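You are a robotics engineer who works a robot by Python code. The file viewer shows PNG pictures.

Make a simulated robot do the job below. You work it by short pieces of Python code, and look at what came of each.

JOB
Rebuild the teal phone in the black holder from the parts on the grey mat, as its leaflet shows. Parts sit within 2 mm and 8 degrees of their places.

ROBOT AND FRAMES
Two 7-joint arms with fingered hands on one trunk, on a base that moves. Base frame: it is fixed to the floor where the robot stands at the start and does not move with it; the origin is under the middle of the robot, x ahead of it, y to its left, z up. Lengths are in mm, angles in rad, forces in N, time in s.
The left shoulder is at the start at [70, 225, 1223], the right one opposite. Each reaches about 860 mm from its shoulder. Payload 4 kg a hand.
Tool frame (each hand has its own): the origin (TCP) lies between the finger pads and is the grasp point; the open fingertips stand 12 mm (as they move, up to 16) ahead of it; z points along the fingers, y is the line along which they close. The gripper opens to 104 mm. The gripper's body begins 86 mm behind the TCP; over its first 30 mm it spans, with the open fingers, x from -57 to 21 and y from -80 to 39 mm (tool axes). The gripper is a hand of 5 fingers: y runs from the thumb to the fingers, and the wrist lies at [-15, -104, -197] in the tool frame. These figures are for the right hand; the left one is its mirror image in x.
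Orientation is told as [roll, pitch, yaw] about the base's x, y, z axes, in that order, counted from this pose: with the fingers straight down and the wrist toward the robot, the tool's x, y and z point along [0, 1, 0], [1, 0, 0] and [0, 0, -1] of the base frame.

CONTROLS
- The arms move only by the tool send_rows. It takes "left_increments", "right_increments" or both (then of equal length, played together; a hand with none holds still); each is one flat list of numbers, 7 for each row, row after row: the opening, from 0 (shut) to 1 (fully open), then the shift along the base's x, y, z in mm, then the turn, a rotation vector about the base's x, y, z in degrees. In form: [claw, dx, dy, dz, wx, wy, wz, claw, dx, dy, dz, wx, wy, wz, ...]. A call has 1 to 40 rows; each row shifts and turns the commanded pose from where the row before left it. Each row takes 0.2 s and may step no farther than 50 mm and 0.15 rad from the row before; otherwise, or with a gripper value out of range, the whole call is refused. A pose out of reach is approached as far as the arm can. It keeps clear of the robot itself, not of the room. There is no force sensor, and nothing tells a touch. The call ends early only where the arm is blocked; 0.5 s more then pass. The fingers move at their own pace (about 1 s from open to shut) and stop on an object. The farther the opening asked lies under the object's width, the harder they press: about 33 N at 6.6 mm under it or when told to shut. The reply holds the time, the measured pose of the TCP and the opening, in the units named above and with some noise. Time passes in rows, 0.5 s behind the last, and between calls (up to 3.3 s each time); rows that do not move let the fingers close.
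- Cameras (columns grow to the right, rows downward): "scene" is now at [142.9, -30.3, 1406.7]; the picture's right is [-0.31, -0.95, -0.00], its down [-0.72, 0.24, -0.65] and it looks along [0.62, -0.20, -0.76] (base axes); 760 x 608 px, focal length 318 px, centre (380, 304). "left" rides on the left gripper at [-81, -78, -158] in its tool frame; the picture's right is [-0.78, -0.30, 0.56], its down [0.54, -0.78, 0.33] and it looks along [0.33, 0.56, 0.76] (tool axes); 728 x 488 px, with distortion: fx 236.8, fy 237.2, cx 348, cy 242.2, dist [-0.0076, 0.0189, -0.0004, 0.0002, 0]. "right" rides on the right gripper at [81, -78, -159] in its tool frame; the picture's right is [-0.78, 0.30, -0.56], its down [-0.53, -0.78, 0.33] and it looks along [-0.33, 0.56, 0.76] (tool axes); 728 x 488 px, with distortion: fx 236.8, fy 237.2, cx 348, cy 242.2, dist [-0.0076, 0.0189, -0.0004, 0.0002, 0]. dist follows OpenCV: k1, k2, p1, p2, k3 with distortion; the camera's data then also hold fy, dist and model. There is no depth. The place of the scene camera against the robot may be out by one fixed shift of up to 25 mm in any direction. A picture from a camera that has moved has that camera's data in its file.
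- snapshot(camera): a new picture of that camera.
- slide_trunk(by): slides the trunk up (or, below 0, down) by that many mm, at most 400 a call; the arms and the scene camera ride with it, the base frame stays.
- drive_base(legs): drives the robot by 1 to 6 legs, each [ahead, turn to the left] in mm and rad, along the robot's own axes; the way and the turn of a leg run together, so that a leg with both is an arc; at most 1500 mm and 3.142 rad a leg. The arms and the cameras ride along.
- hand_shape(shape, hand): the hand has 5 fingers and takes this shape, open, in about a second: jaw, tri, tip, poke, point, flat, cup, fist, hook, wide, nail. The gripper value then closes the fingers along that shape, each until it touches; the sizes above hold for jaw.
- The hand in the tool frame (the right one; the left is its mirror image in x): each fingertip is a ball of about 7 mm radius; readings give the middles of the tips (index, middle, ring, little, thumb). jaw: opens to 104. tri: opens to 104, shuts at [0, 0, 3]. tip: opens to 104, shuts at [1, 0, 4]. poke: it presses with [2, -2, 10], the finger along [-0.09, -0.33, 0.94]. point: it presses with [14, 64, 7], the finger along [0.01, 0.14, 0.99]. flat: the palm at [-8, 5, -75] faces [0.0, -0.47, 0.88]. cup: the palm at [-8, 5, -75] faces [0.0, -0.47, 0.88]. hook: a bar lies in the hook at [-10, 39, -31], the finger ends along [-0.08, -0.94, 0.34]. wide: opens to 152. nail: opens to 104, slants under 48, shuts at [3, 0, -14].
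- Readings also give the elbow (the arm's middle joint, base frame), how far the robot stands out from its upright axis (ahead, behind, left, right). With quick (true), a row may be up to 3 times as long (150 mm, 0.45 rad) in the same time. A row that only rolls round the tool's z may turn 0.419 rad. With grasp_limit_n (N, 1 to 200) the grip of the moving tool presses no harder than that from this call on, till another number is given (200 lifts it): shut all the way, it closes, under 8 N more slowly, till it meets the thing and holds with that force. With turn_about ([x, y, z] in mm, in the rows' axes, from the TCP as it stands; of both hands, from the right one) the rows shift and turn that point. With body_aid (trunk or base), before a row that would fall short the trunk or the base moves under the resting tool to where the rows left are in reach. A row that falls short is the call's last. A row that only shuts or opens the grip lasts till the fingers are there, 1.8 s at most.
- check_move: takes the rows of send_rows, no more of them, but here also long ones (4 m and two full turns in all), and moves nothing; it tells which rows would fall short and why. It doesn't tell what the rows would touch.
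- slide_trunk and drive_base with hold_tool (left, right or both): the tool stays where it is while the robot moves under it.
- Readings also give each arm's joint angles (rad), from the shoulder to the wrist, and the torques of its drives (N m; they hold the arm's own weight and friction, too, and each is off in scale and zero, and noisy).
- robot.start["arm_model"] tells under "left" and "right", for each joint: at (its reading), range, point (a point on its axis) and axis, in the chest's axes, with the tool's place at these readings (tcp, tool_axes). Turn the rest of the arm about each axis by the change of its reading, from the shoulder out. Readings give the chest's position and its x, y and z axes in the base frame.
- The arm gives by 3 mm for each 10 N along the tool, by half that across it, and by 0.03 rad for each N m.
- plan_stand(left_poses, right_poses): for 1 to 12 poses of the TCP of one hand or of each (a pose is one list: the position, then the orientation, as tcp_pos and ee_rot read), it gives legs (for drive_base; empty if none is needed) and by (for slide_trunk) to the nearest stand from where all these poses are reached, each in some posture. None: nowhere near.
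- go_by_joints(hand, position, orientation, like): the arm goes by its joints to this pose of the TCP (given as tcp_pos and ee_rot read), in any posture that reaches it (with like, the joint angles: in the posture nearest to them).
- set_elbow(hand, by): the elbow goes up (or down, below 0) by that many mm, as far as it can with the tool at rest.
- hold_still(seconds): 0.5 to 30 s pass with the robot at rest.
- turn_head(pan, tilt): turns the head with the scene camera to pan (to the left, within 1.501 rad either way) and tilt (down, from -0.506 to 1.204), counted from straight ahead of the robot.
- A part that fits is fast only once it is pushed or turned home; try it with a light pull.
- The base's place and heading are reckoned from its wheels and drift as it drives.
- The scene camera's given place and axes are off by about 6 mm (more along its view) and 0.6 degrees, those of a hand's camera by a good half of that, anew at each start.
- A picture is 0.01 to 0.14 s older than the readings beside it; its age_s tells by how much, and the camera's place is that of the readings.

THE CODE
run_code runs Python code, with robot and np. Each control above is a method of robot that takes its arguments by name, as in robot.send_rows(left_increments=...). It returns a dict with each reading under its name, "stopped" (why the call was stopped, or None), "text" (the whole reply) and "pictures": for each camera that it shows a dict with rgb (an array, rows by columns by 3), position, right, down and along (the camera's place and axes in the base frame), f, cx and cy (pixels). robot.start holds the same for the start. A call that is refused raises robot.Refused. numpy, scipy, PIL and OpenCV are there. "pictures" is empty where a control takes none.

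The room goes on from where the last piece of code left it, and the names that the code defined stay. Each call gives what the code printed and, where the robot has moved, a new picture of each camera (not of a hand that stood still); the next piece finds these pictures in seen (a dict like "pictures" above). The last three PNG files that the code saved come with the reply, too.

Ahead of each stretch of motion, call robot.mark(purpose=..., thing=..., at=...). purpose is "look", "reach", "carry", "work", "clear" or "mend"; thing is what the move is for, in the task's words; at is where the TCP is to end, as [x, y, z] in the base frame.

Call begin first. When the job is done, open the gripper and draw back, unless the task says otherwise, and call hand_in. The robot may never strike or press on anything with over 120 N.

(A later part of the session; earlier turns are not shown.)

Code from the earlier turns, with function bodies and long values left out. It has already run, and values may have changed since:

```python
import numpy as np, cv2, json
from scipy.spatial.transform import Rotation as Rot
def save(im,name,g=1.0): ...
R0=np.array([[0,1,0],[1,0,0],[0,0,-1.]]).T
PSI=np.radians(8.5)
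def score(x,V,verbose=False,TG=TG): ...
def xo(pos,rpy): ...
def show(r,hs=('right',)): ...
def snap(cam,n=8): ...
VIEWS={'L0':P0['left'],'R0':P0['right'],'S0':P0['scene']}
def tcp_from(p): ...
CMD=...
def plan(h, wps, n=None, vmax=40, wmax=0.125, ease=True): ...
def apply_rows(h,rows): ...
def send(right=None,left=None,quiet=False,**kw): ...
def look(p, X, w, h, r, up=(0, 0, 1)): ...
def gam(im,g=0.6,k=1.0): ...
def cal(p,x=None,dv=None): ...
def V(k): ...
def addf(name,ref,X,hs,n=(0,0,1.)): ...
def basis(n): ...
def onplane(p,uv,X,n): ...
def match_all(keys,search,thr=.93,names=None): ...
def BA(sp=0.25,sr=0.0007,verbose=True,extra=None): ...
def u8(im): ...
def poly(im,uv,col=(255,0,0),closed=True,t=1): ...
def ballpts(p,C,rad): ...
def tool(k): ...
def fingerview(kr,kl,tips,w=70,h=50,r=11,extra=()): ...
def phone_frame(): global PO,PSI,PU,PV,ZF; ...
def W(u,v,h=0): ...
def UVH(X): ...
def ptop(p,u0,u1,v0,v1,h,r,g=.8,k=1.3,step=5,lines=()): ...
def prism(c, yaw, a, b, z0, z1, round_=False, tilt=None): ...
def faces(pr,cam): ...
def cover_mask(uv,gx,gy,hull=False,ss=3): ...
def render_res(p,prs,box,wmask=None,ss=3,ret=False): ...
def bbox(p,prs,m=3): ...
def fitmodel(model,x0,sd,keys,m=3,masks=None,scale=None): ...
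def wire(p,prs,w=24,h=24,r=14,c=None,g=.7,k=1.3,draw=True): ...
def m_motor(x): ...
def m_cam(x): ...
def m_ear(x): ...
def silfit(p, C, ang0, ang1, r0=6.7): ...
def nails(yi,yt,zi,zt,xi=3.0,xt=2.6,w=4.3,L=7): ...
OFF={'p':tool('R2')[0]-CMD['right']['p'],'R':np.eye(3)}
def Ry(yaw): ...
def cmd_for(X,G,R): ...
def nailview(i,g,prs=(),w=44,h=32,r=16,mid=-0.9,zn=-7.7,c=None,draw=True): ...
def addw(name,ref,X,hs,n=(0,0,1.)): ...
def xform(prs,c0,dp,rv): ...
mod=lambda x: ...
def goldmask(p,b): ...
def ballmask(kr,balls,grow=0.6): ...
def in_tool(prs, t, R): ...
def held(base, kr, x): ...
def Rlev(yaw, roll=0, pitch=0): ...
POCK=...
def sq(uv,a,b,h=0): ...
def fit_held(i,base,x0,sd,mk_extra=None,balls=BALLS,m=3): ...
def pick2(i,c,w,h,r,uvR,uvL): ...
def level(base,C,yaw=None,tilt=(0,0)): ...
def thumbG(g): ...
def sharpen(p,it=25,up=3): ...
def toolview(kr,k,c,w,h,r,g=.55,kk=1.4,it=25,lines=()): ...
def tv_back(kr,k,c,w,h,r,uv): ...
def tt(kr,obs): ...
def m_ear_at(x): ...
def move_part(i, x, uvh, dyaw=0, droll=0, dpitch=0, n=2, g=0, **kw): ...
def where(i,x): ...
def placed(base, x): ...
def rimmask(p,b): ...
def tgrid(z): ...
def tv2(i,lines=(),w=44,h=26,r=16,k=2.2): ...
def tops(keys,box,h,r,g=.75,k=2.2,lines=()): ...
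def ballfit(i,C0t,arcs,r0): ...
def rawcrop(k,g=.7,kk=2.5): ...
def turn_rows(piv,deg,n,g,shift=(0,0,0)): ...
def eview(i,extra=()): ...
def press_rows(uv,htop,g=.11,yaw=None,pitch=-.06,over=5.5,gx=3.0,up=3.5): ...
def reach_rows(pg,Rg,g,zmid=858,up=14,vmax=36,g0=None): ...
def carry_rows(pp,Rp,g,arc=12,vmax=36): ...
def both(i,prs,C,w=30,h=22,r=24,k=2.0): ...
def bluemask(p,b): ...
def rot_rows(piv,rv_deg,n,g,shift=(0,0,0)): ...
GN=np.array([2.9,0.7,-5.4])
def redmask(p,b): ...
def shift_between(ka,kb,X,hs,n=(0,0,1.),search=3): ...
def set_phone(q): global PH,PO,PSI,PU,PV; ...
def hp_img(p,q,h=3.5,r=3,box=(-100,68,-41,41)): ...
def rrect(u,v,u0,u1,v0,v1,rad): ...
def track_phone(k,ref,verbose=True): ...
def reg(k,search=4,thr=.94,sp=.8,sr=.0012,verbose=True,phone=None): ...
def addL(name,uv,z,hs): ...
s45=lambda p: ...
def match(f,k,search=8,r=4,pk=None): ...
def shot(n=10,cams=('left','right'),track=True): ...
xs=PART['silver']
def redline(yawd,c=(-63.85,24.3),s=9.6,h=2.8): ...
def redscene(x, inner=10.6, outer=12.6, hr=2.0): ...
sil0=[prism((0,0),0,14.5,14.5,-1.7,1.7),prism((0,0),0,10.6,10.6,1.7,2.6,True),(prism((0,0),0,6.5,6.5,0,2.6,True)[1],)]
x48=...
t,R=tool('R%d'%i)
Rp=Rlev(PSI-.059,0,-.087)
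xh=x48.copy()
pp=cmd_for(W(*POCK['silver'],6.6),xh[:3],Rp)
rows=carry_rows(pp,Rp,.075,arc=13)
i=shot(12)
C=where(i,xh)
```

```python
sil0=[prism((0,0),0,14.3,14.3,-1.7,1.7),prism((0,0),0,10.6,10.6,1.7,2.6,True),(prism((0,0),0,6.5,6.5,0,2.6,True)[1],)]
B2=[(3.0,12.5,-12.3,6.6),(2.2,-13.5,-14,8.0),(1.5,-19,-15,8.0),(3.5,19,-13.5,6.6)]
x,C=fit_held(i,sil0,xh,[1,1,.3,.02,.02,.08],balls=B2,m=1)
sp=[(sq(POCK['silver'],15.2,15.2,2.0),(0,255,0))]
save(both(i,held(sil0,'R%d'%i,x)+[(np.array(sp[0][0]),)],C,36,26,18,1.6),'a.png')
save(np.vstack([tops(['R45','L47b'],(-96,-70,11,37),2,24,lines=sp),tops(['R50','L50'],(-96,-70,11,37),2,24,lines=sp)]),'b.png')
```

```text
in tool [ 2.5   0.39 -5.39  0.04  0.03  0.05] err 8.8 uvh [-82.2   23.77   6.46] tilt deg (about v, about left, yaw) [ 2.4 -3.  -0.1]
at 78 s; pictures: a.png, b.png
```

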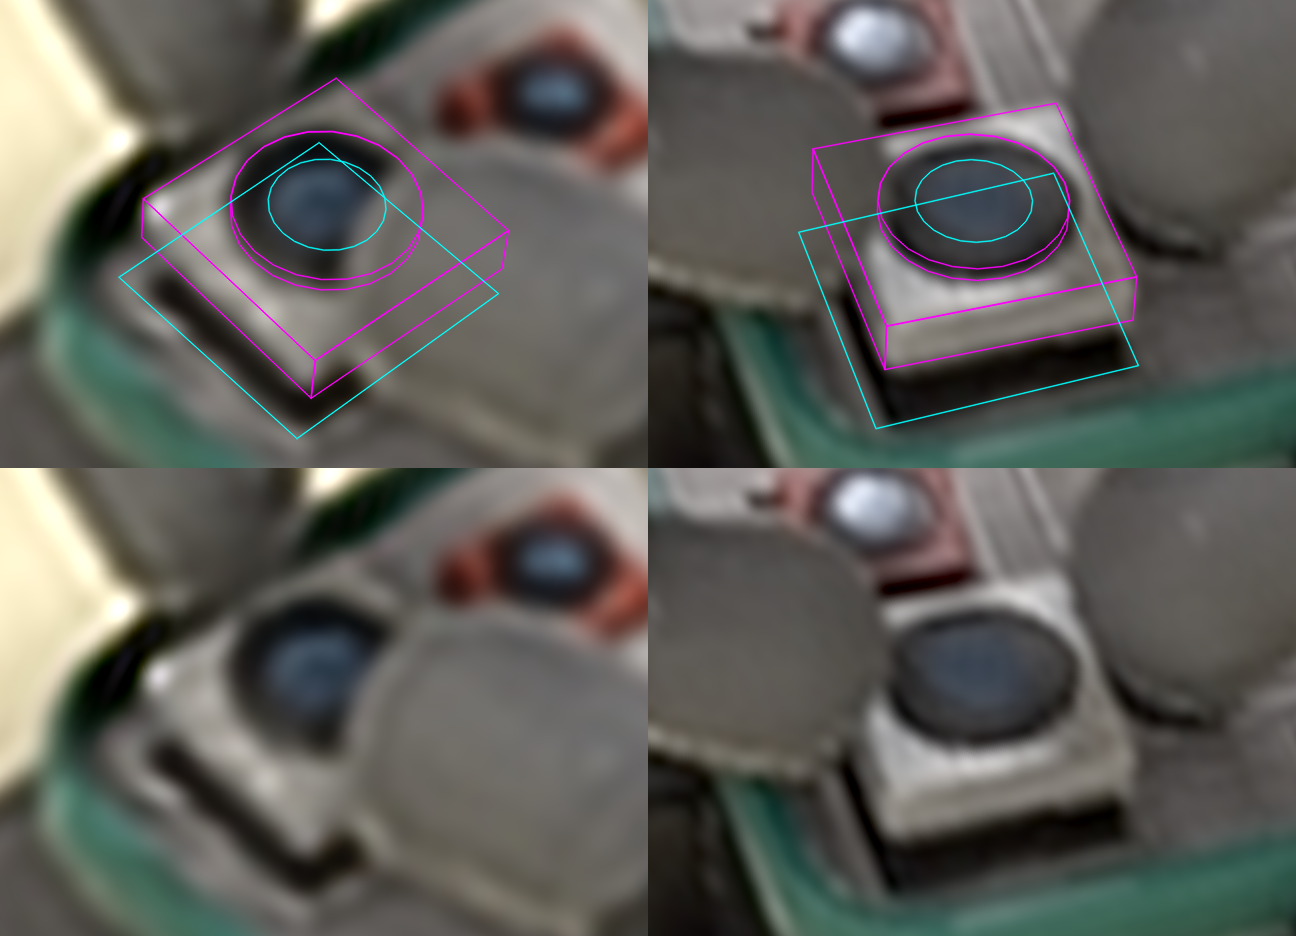

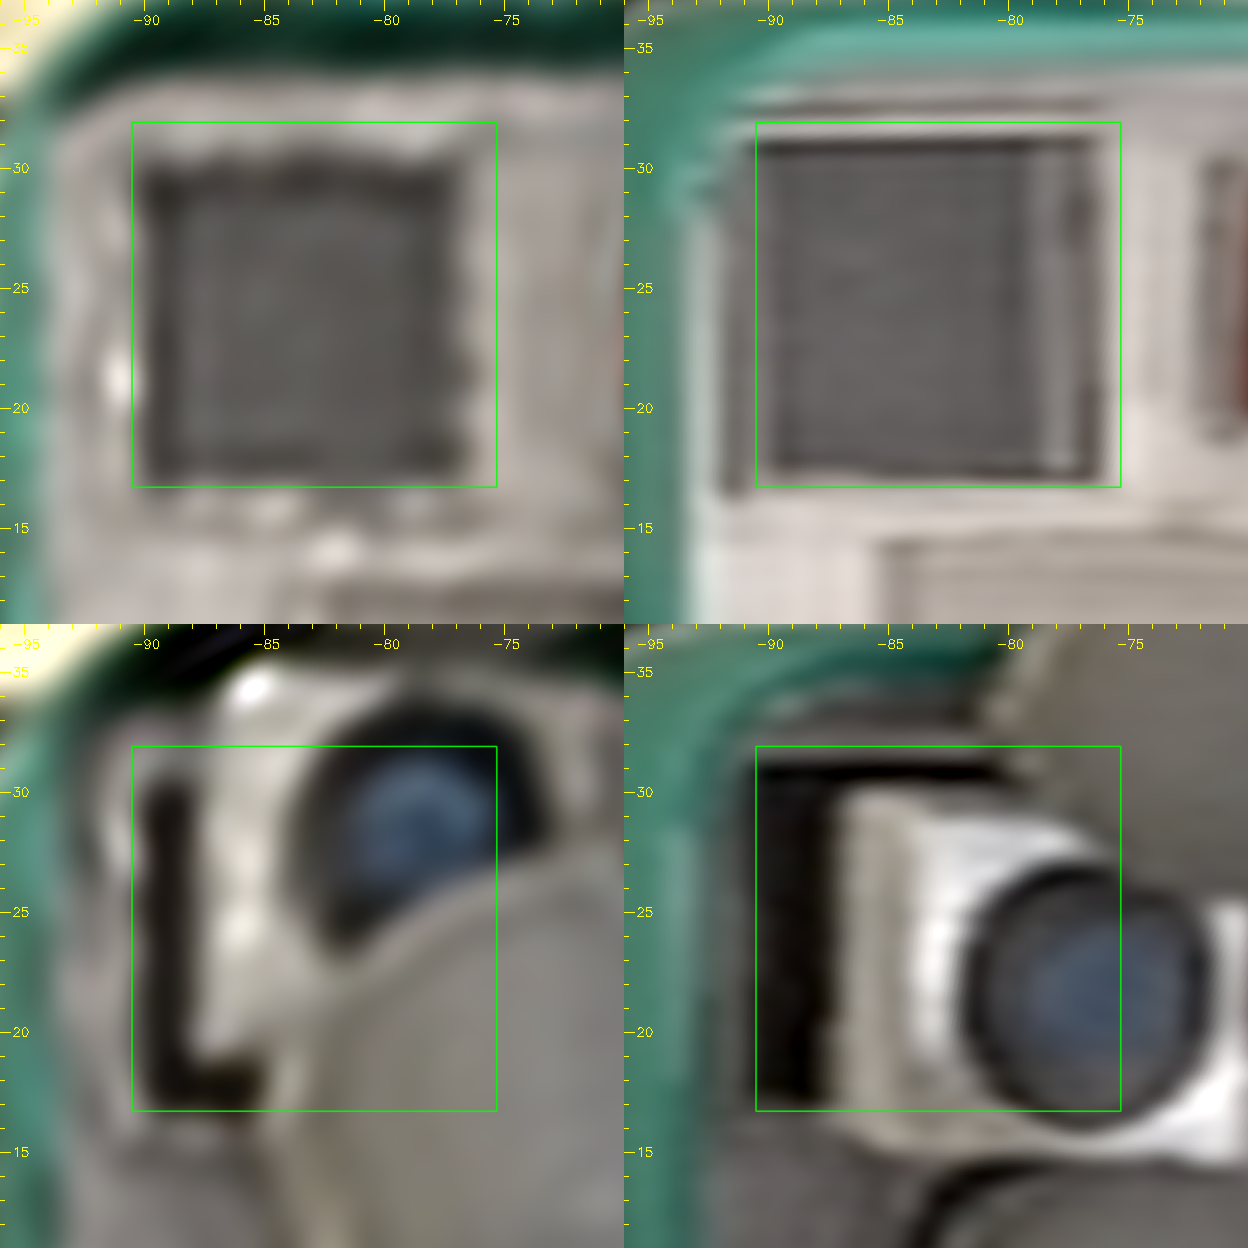

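```python
xh=np.array([2.52,.2,-5.2,0.0,.07,.035]); C=where(i,xh)
r=move_part(i,xh,(-82.85,24.15,4.0),dyaw=1.3,n=2,g=.075); i=shot(12); C=where(i,xh)
sil0=[prism((0,0),0,13.7,13.7,-1.7,1.7),prism((0,0),0,10.5,10.5,1.7,2.6,True),(prism((0,0),0,6.5,6.5,0,2.6,True)[1],)]
sp=[(sq((-83.0,24.1),14.4,14.4,1.7),(0,255,0))]
save(both(i,held(sil0,'R%d'%i,xh)+[(np.array(sp[0][0]),)],C,36,26,18,1.6),'a.png')
save(tops(['R%d'%i,'L%d'%i],(-96,-70,11,37),2,24,lines=sp),'b.png')
```

```text
part uvh [-82.23  23.6    6.25] deg [ 0.  -0.9 -1.3]
t 78.3 stopped None
right [468.1, -162.7, 841.7] [0.0, -0.081, 0.14] gap 10.8 tips [[2.8, 11.6, -14.9], [-8.3, -3.9, -52.6], [-24.8, -6.5, -60.0], [-36.7, -7.2, -66.0], [1.9, -13.7, -14.7]] q [0.361, 0.771, -0.843, 2.14, 0.223, -1.241, 0.904] tq [5.23, 4.55, 6.63, 8.05, -0.42, 0.38, -0.02]
  cmd right [ 468.25 -161.65  840.32] [-0.    -0.087  0.136] 0.075 pics []
L51 31 rms 0.09 []
phone L51 [-0.27  0.09] deg 0.45 v at u=-85: -0.59 info [ 92. 411.] area 760
R51 17 rms 0.09 []
shot 51 tool [ 467.81 -162.7   840.  ] [ 0.0019 -0.0851  0.1384] off [-0.43 -1.05 -0.32] [1.7 2.1 2.5]
part uvh [-83.21  24.24   4.34] deg [ 0.  -0.9  0. ]
at 78 s; pictures: scene, a.png, b.png
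```

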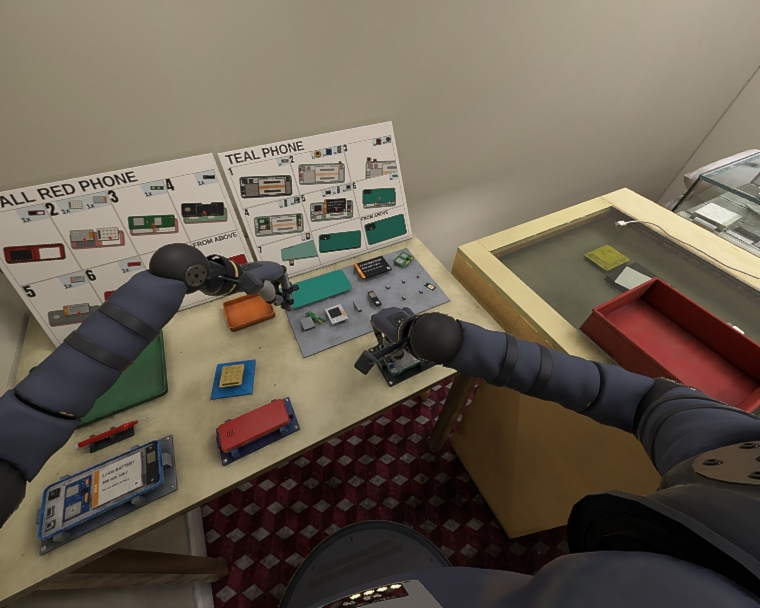

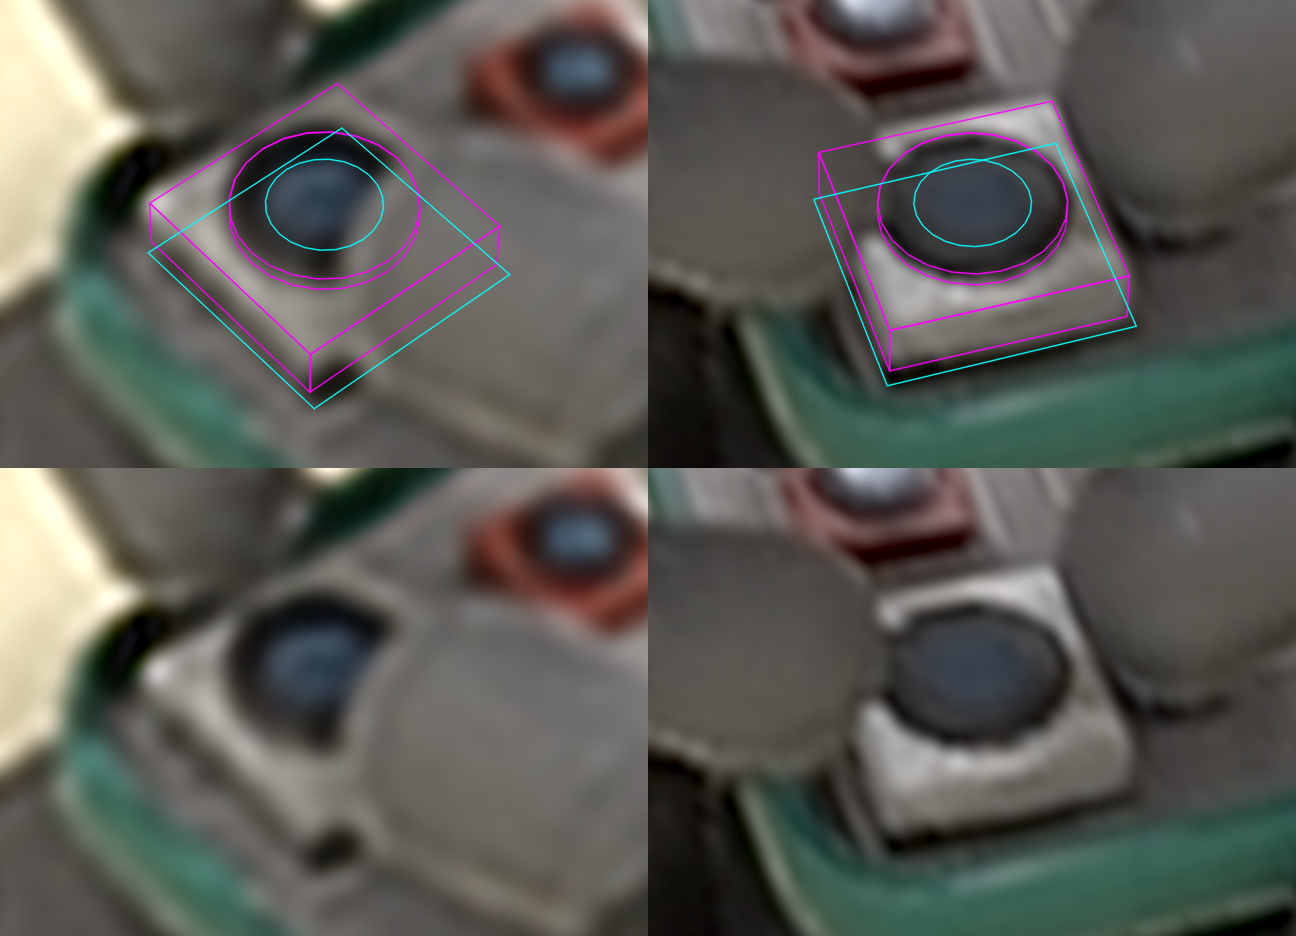

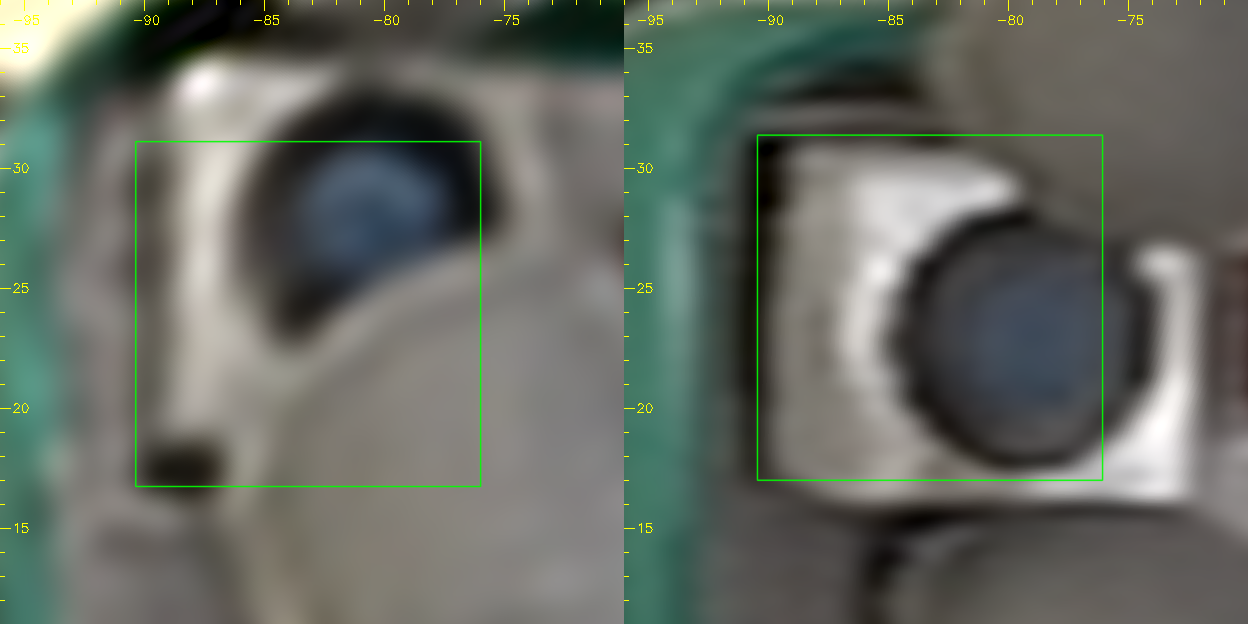

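```python
t,R=tool('R%d'%i); piv=W(-83,37,4.9)-t
rows=[[.075,*(PU*.42-PV*.12+[0,0,-.7]),0,0,0]]+rot_rows(piv,PU*2.5,1,.075,shift=(0,0,-.5))
r=send(right=rows); i=shot(12); C=where(i,xh)
save(both(i,held(sil0,'R%d'%i,xh)+[(np.array(sp[0][0]),)],C,36,26,18,1.6),'a.png')
save(tops(['R%d'%i,'L%d'%i],(-96,-70,11,37),2,24,lines=sp),'b.png')
```

```text
t 79.2 stopped None
right [467.8, -162.0, 840.9] [0.005, -0.127, 0.138] gap 10.8 tips [[2.8, 11.6, -14.9], [-8.3, -3.9, -52.6], [-24.8, -6.5, -60.0], [-36.7, -7.2, -66.0], [1.9, -13.7, -14.7]] q [0.326, 0.78, -0.841, 2.15, 0.162, -1.197, 0.929] tq [3.97, 4.51, 6.08, 8.47, -0.29, 0.25, 0.05]
  cmd right [ 468.46 -162.04  838.58] [ 0.0016 -0.1306  0.1359] 0.075 pics []
L52 31 rms 0.1 [('spot1', [-0.5, -0.2])]
phone L52 [-0.29  0.06] deg 0.45 v at u=-85: -0.60 info [ 90. 334.] area 669
R52 14 rms 0.06 []
shot 52 tool [ 467.64 -162.45  838.54] [ 0.0066 -0.1299  0.1373] off [-0.82 -0.42 -0.04] [4.8 1.3 2. ]
part uvh [-83.45  23.9    2.87] deg [ 0.2 -3.4  0. ]
at 79 s; pictures: scene, a.png, b.png
```

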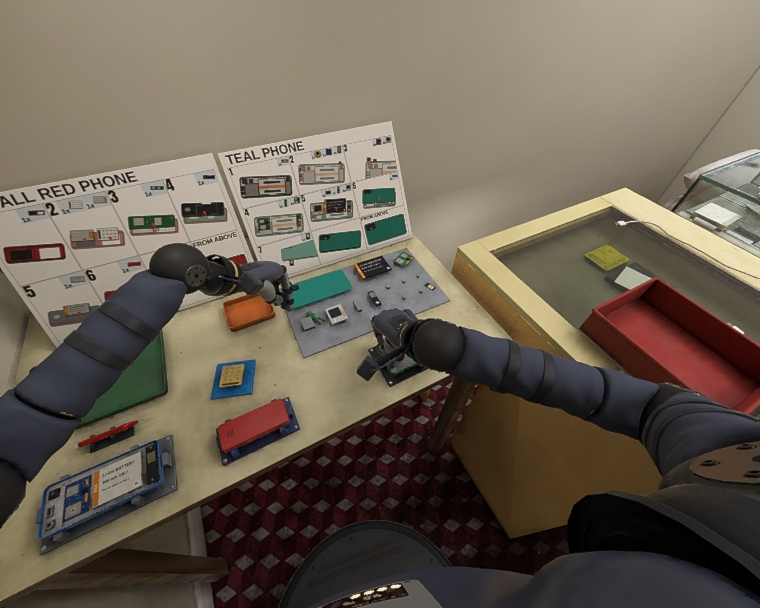

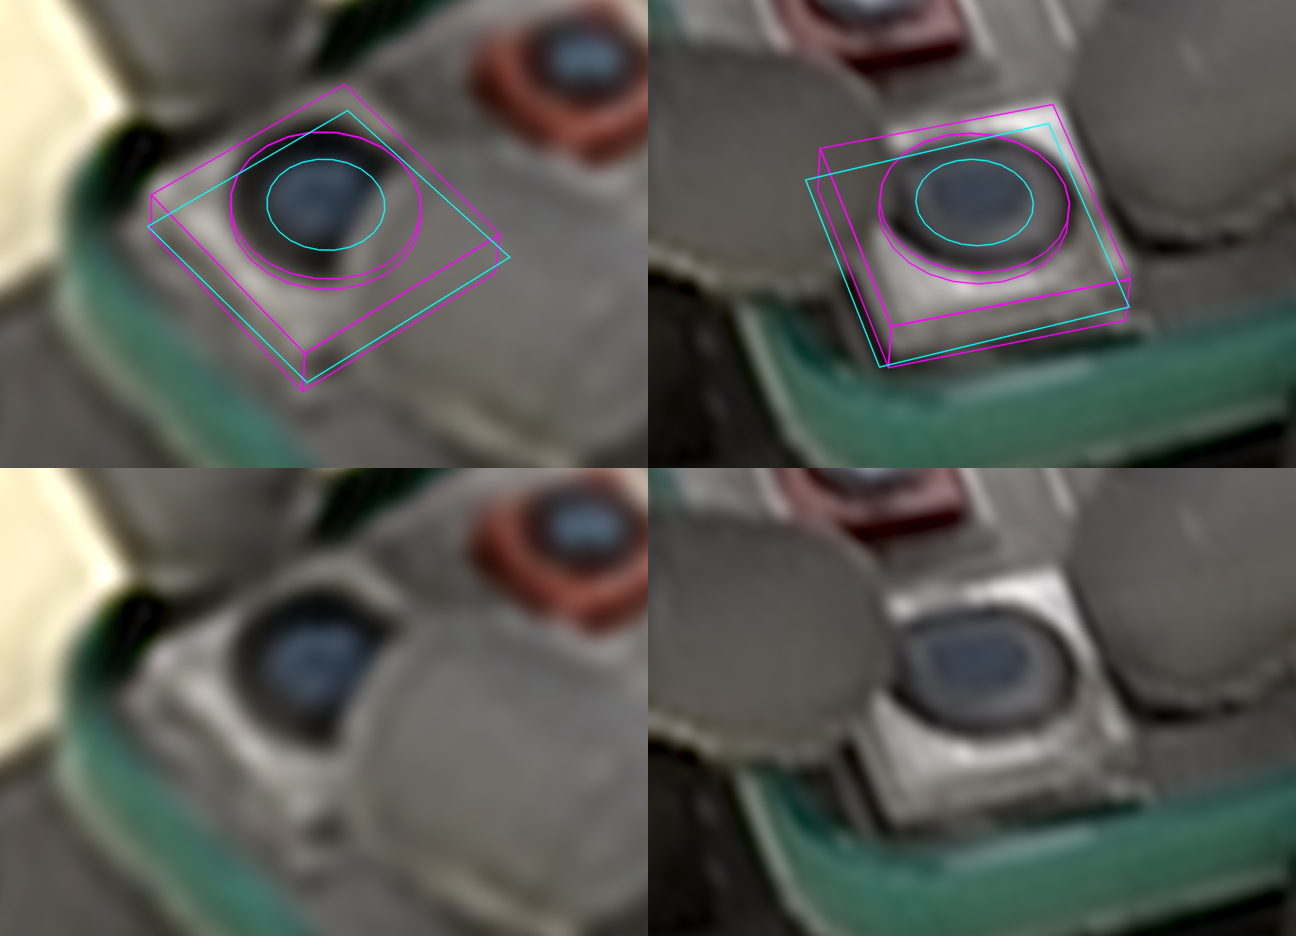

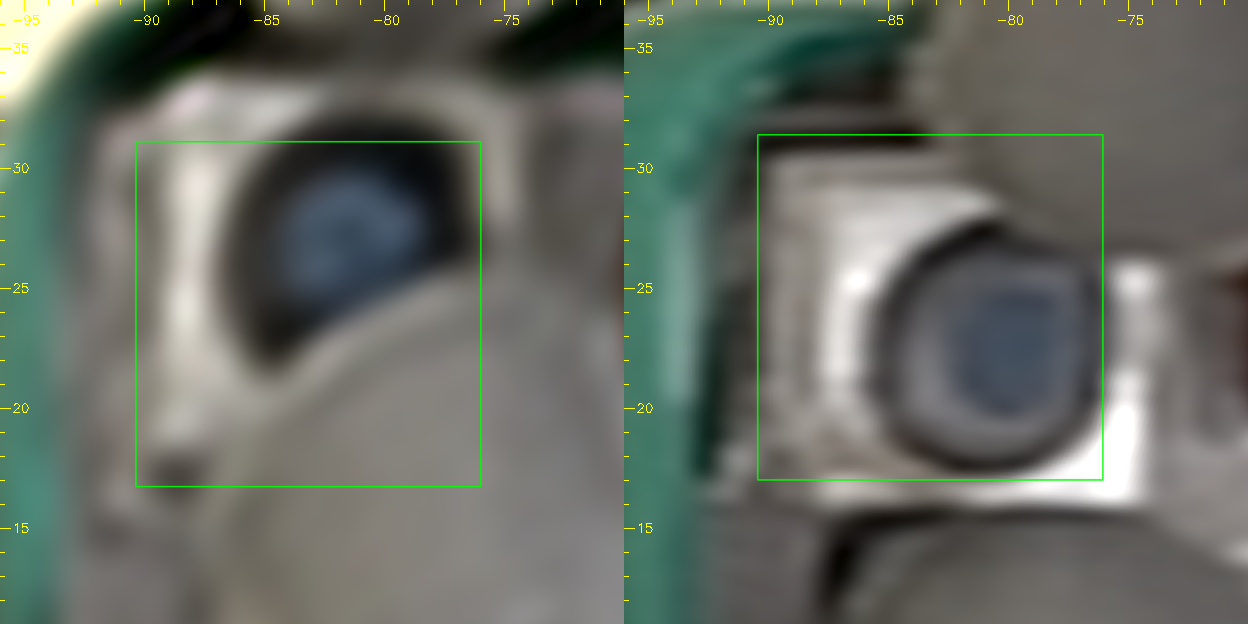

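```python
r=send(right=[[.075,*(PU*.75+PV*.4+[0,0,0]),0,0,0]]); i=shot(12); C=where(i,xh)
save(both(i,held(sil0,'R%d'%i,xh)+[(np.array(sp[0][0]),)],C,36,26,18,1.6),'a.png')
save(tops(['R%d'%i,'L%d'%i],(-96,-70,11,37),2,24,lines=sp),'b.png')
```

```text
t 79.7 stopped None
right [468.7, -163.1, 839.0] [0.006, -0.13, 0.14] gap 10.9 tips [[2.8, 11.6, -14.9], [-8.3, -3.9, -52.6], [-24.8, -6.5, -60.0], [-36.7, -7.2, -66.0], [1.9, -13.7, -14.7]] q [0.326, 0.784, -0.84, 2.149, 0.168, -1.19, 0.929] tq [4.03, 4.94, 6.54, 6.84, -0.41, 0.05, -0.05]
  cmd right [ 468.98 -162.71  838.58] [ 0.0016 -0.1306  0.1359] 0.075 pics []
L53 31 rms 0.07 []
phone L53 [-0.25  0.06] deg 0.45 v at u=-85: -0.60 info [ 78. 362.] area 698
R53 16 rms 0.08 []
shot 53 tool [ 468.14 -163.11  838.63] [ 0.0078 -0.1296  0.1374] off [-0.85 -0.4   0.06] [6.  1.8 2.4]
part uvh [-82.75  24.27   2.97] deg [ 0.3 -3.4  0. ]
at 80 s; pictures: scene, a.png, b.png
```

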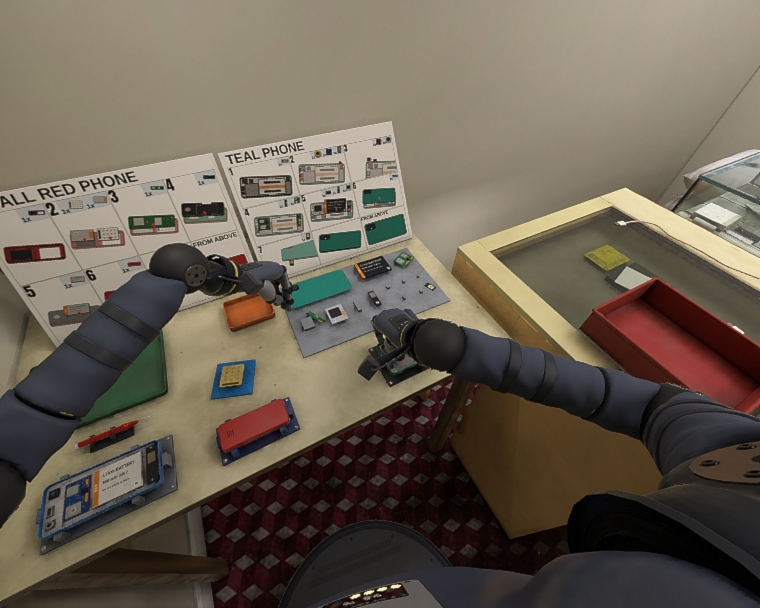

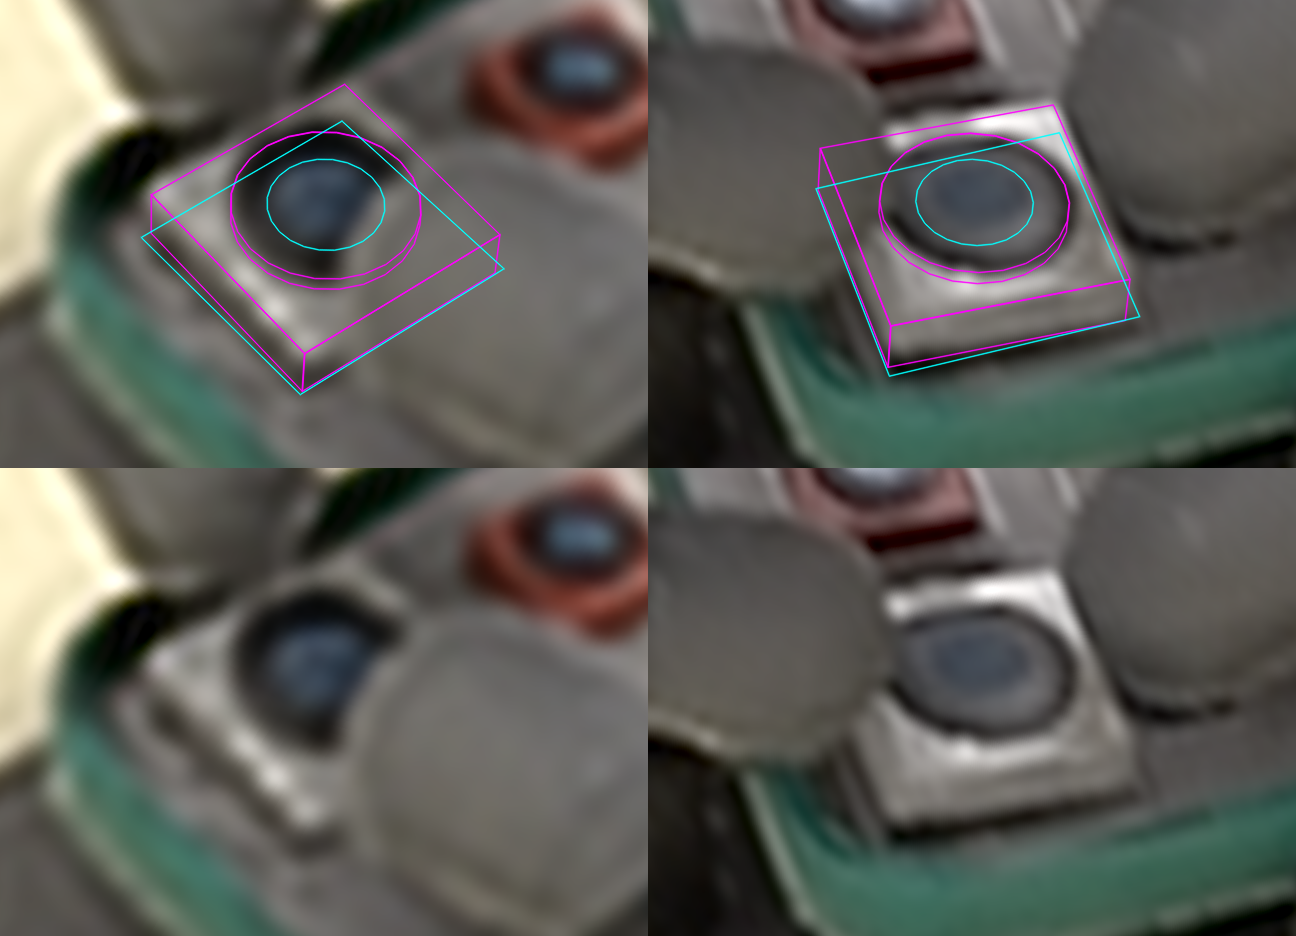

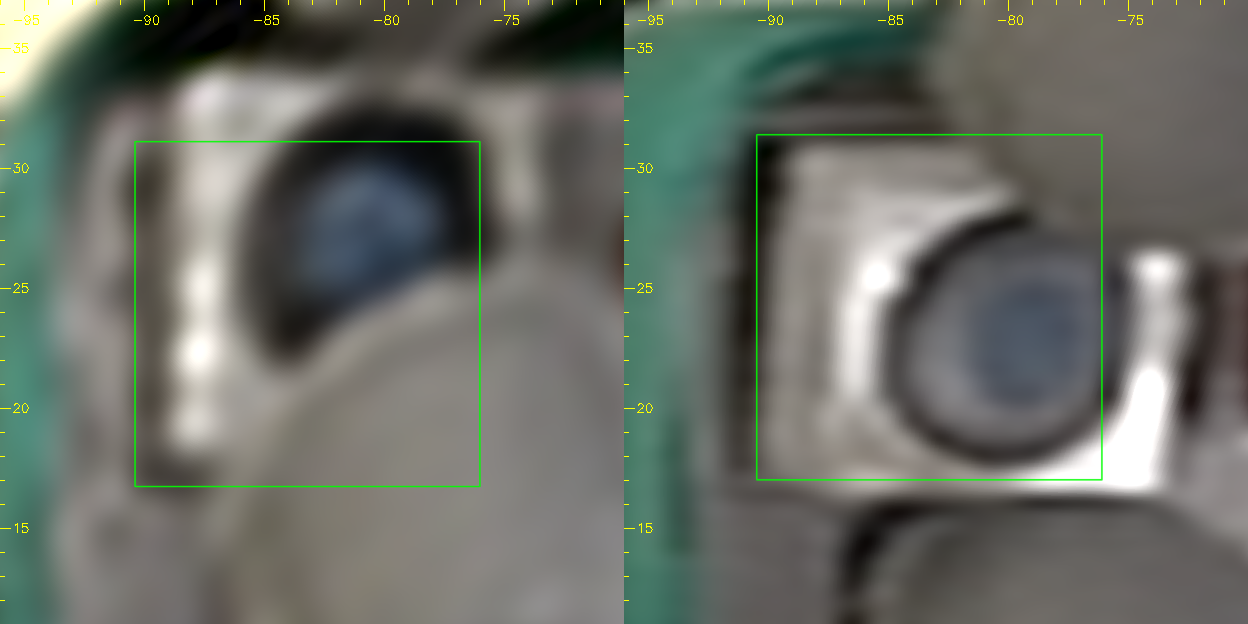

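```python
def silscene(x,pk=(-83.1,24.1,14.4,1.8)):
    pc=W(pk[0],pk[1],0)
    base=[prism((0,0),0,x[6],x[6],-1.7,1.7),prism((0,0),0,10.5,10.5,1.7,1.7+x[7],True),(prism((0,0),0,6.5,6.5,0,1.7+x[7],True)[1],)]
    return [prism(pc,PSI,pk[2]+2,pk[2]+2,ZF,ZF+pk[3]),(prism(pc,PSI,pk[2],pk[2],ZF,ZF+pk[3])[1],)]+placed(base,x[:6])
for j in (50,51,52,53):
    C=where(j,xh); q=UVH(C); bm=ballmask('R%d'%j,B2)
    x,e=fitmodel(silscene,[*q,0,0,0,13.7,.9],[.6,.6,.6,.06,.06,.05,.2,.2],['R%d'%j,'L%d'%j],m=0,masks=bm,scale=np.array([.05]*8))
    print(j,x[:3].round(2),np.degrees(x[3:6]).round(1),x[6:].round(2),round(e,1))
save(both(53,silscene(x),C,30,22,22,1.6),'a.png')
ims=[]
for j in (51,52,53):
    I=sharpen(VIEWS['R%d'%j],20)['rgb'][255:300,325:370]; ims.append(cv2.resize(I,None,fx=10,fy=10,interpolation=cv2.INTER_LANCZOS4))
save(gam(np.clip(np.hstack(ims),0,255),.7,2),'b.png')
```

```text
part uvh [-82.27  23.61   6.25] deg [ 0.  -0.9 -1.3]
50 [-82.68  23.68   6.51] [ 5.3 -1.3 -2. ] [13.6   1.18] 7.2
part uvh [-83.24  24.26   4.34] deg [ 0.  -0.9  0. ]
51 [-83.4   24.39   4.88] [-0.7 -3.5  0.3] [13.56  0.79] 6.1
part uvh [-83.49  23.9    2.87] deg [ 0.2 -3.4  0. ]
52 [-83.95  23.8    3.9 ] [ 2.4 -6.7  0.3] [13.52  0.92] 7.9
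part uvh [-82.75  24.27   2.97] deg [ 0.3 -3.4  0. ]
53 [-83.03  24.19   3.79] [ 1.8 -6.7  0.1] [13.48  0.76] 8.5
at 80 s; pictures: a.png, b.png
```

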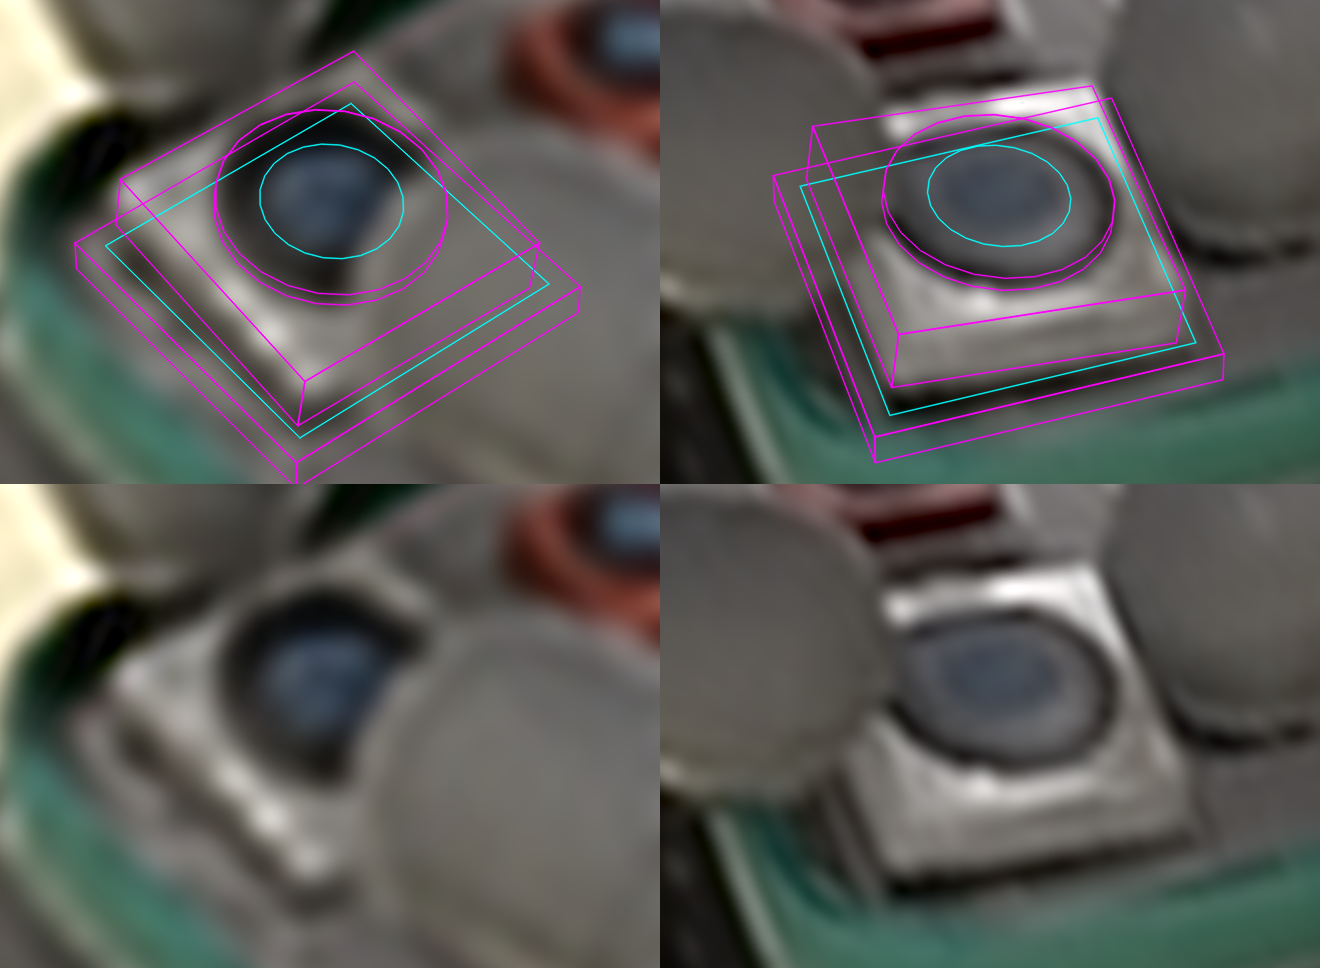

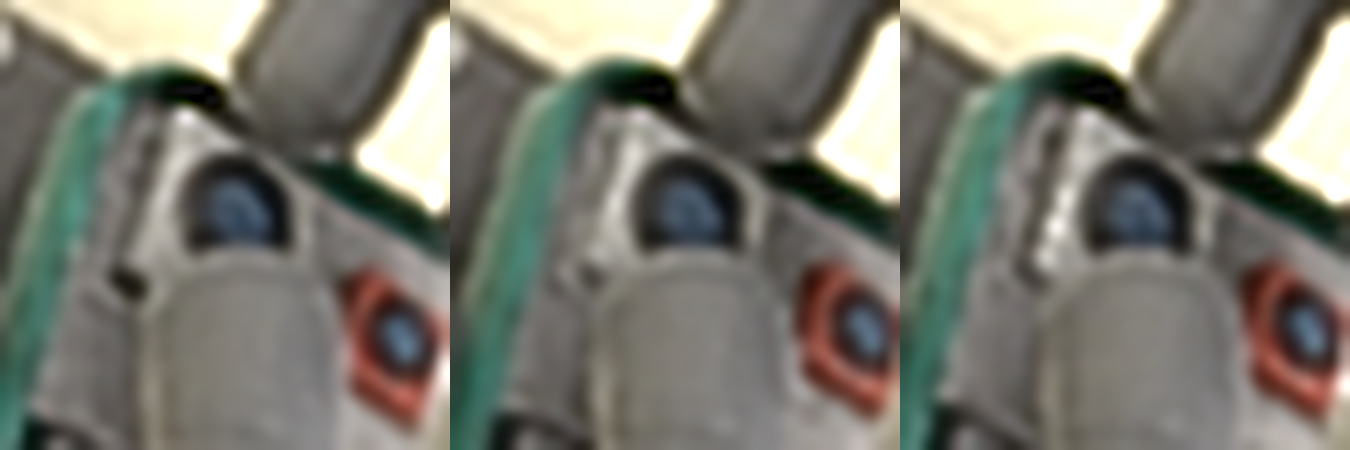

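```python
r=send(right=[[.075,*(-PV*.35-PU*.05+[0,0,-.25]),0,0,0],[.075,0,0,0,0,0,0],[.14,0,0,0.3,0,0,0]]); i=shot(12)
bm=ballmask('R%d'%i,[(3.0,14.2,-12.3,6.6),(2.2,-15.2,-14,8.0),(1.5,-21,-15,8.0),(3.5,21,-13.5,6.6)])
x,e=fitmodel(silscene,[-83,24.1,2.8,0,0,0,13.5,.9],[.6,.6,.6,.06,.06,.05,.1,.1],['R%d'%i,'L%d'%i],m=0,masks=bm,scale=np.array([.05]*8))
print(x[:3].round(2),np.degrees(x[3:6]).round(1),x[6:].round(2),round(e,1))
save(both(i,silscene(x),W(*x[:3]),30,22,22,1.6),'a.png')
save(tops(['R%d'%i,'L%d'%i],(-96,-55,11,37),2,16,lines=sp),'b.png')
```

```text
t 80.8 stopped None
right [468.6, -163.6, 838.5] [0.005, -0.128, 0.14] gap 13.8 tips [[2.5, 11.6, -15.3], [-8.3, -3.9, -52.6], [-24.8, -6.5, -60.0], [-36.7, -7.2, -66.0], [2.1, -15.3, -15.6]] q [0.326, 0.784, -0.84, 2.147, 0.168, -1.192, 0.929] tq [4.17, 4.86, 6.21, 7.54, -0.49, 0.15, 0.0]
  cmd right [ 468.63 -162.72  838.63] [ 0.0016 -0.1306  0.1359] 0.14 pics []
L54 31 rms 0.09 []
phone L54 [-0.23  0.09] deg 0.48 v at u=-85: -0.62 info [ 60. 372.] area 644
R54 15 rms 0.07 []
shot 54 tool [ 468.12 -163.58  838.07] [ 0.0072 -0.1286  0.1368] off [-0.51 -0.86 -0.56] [5.2 2.7 1.7]
[-82.81  24.14   3.17] [ 2.3  1.4 -3.9] [13.96  0.81] 6.9
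at 81 s; pictures: scene, a.png, b.png
```

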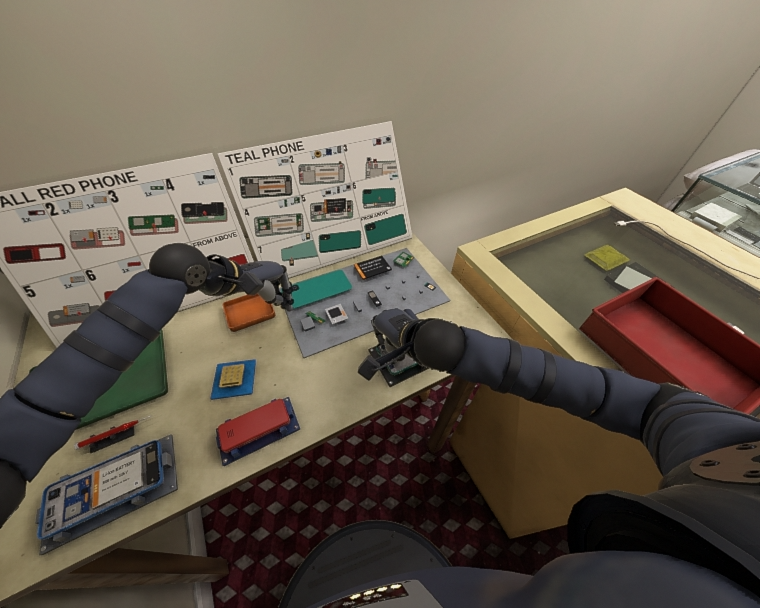

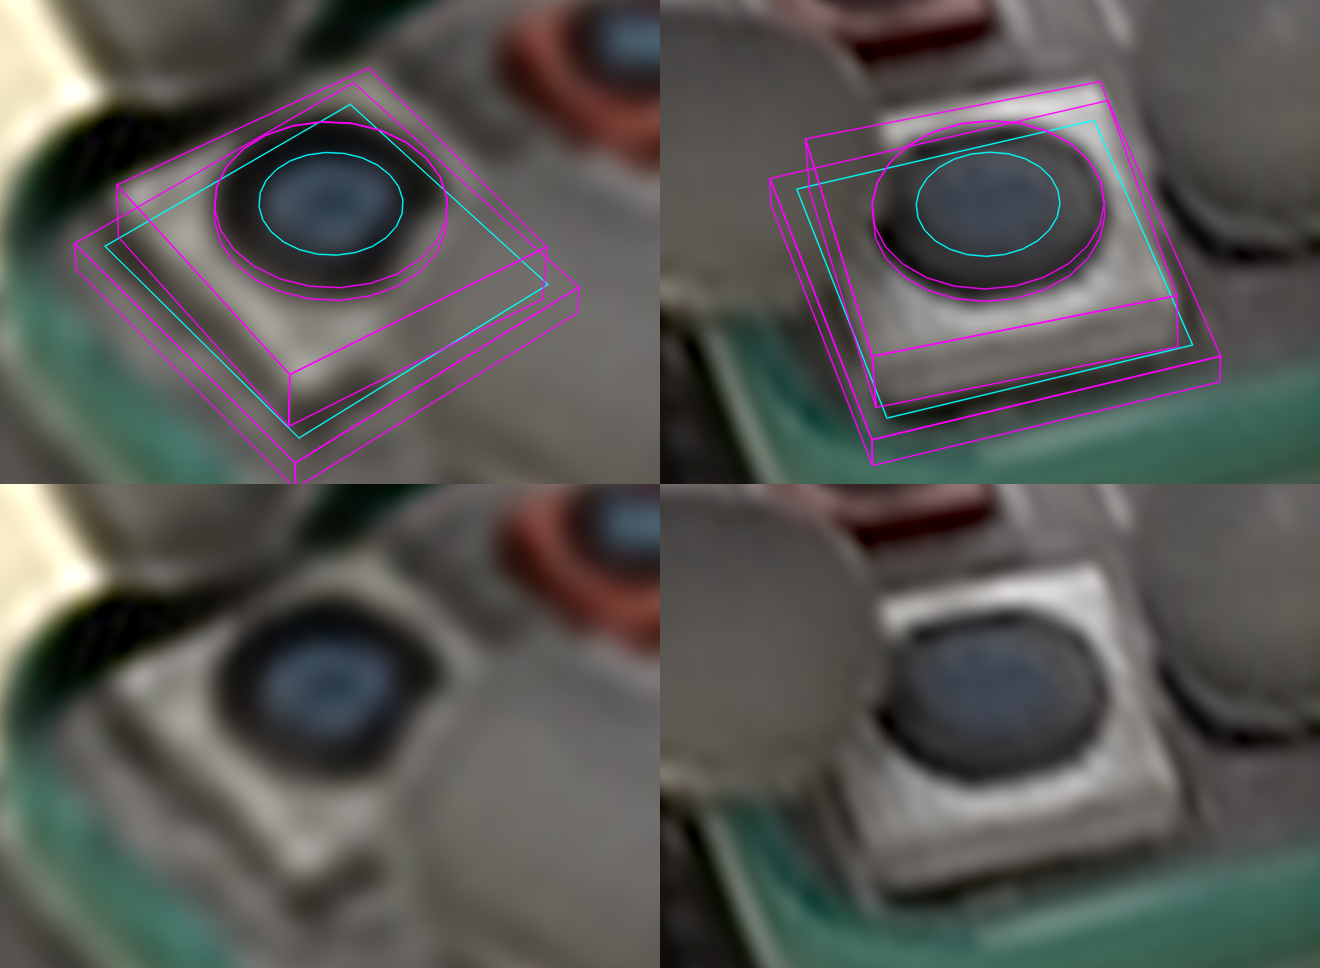

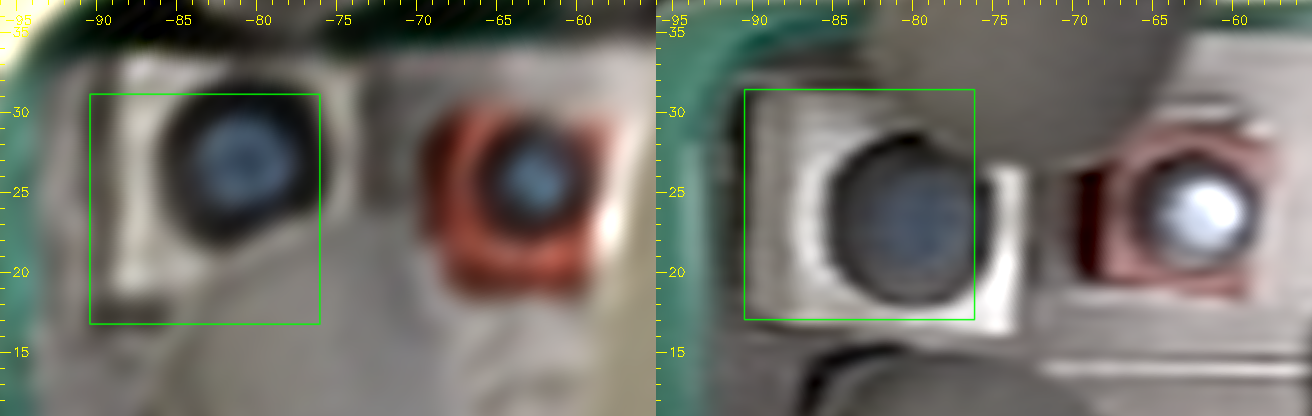

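```python
OFF['p']=np.array([-.3,-.9,-.6])
rows,pt=press_rows((-83.0,24.3),5.2,g=.14,yaw=.135,pitch=-.05,over=5.8,up=4.0); 
a=CMD['right']['p']; Rq=Rlev(.135,0,-.05); z=a[2]+6.3
rows=plan('right',[(a+[0.3,0,5],None,.14),(np.r_[pt[:2],z],Rq,.14)],n=4); dz=(pt[2]-5.8-z)/3
rows=np.vstack([rows]+[[.14,0,0,dz,0,0,0]]*3); print(np.round(rows,1),pt)
robot.mark(purpose='work',thing='press the silver camera home',at=[float(v) for v in a+rows[:,1:4].sum(0)])
r=send(right=rows); i=shot(12)
save(np.vstack([tops(['R%d'%j,'L%d'%j],(-96,-55,11,37),2,16,lines=sp) for j in(i-1,i)]),'b.png')
t,R=tool('R%d'%i); print(UVH(t+R@np.array([3,-12.4,-5.3])))
```

```text
[[ 0.1  0.2  0.   4.7  0.   0.   0. ]
 [ 0.1  2.   0.3  1.1 -0.3  1.6 -0. ]
 [ 0.1  5.2  0.9  0.4 -0.3  1.8 -0. ]
 [ 0.1  4.4  0.7  0.1 -0.2  1.1 -0. ]
 [ 0.1  0.   0.  -2.9  0.   0.   0. ]
 [ 0.1  0.   0.  -2.9  0.   0.   0. ]
 [ 0.1  0.   0.  -2.9  0.   0.   0. ]] [ 480.55012113 -160.84247266  841.99008108]
t 82.7 stopped None
right [480.6, -161.4, 840.1] [0.004, -0.05, 0.139] gap 15.2 tips [[2.7, 14.6, -14.0], [-9.6, -3.6, -47.2], [-25.4, -6.9, -56.6], [-36.1, -7.7, -62.2], [2.2, -13.8, -16.0]] q [0.417, 0.749, -0.853, 2.086, 0.288, -1.255, 0.878] tq [4.23, 4.08, 5.38, 5.28, -0.23, -0.05, -0.09]
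  cmd right [ 480.55 -160.84  836.19] [-0.    -0.05   0.135] 0.14 pics []
L55 31 rms 0.07 []
phone L55 [-0.29  0.07] deg 0.39 v at u=-85: -0.50 info [133. 472.] area 1211
R55 19 rms 0.1 []
shot 55 tool [ 480.11 -161.08  839.13] [ 0.0055 -0.0521  0.1371] off [-0.44 -0.23  2.94] [ 5.7 -1.4  2.3]
[-83.60105917  24.16248325   2.93414338]
at 83 s; pictures: scene, right, b.png
```

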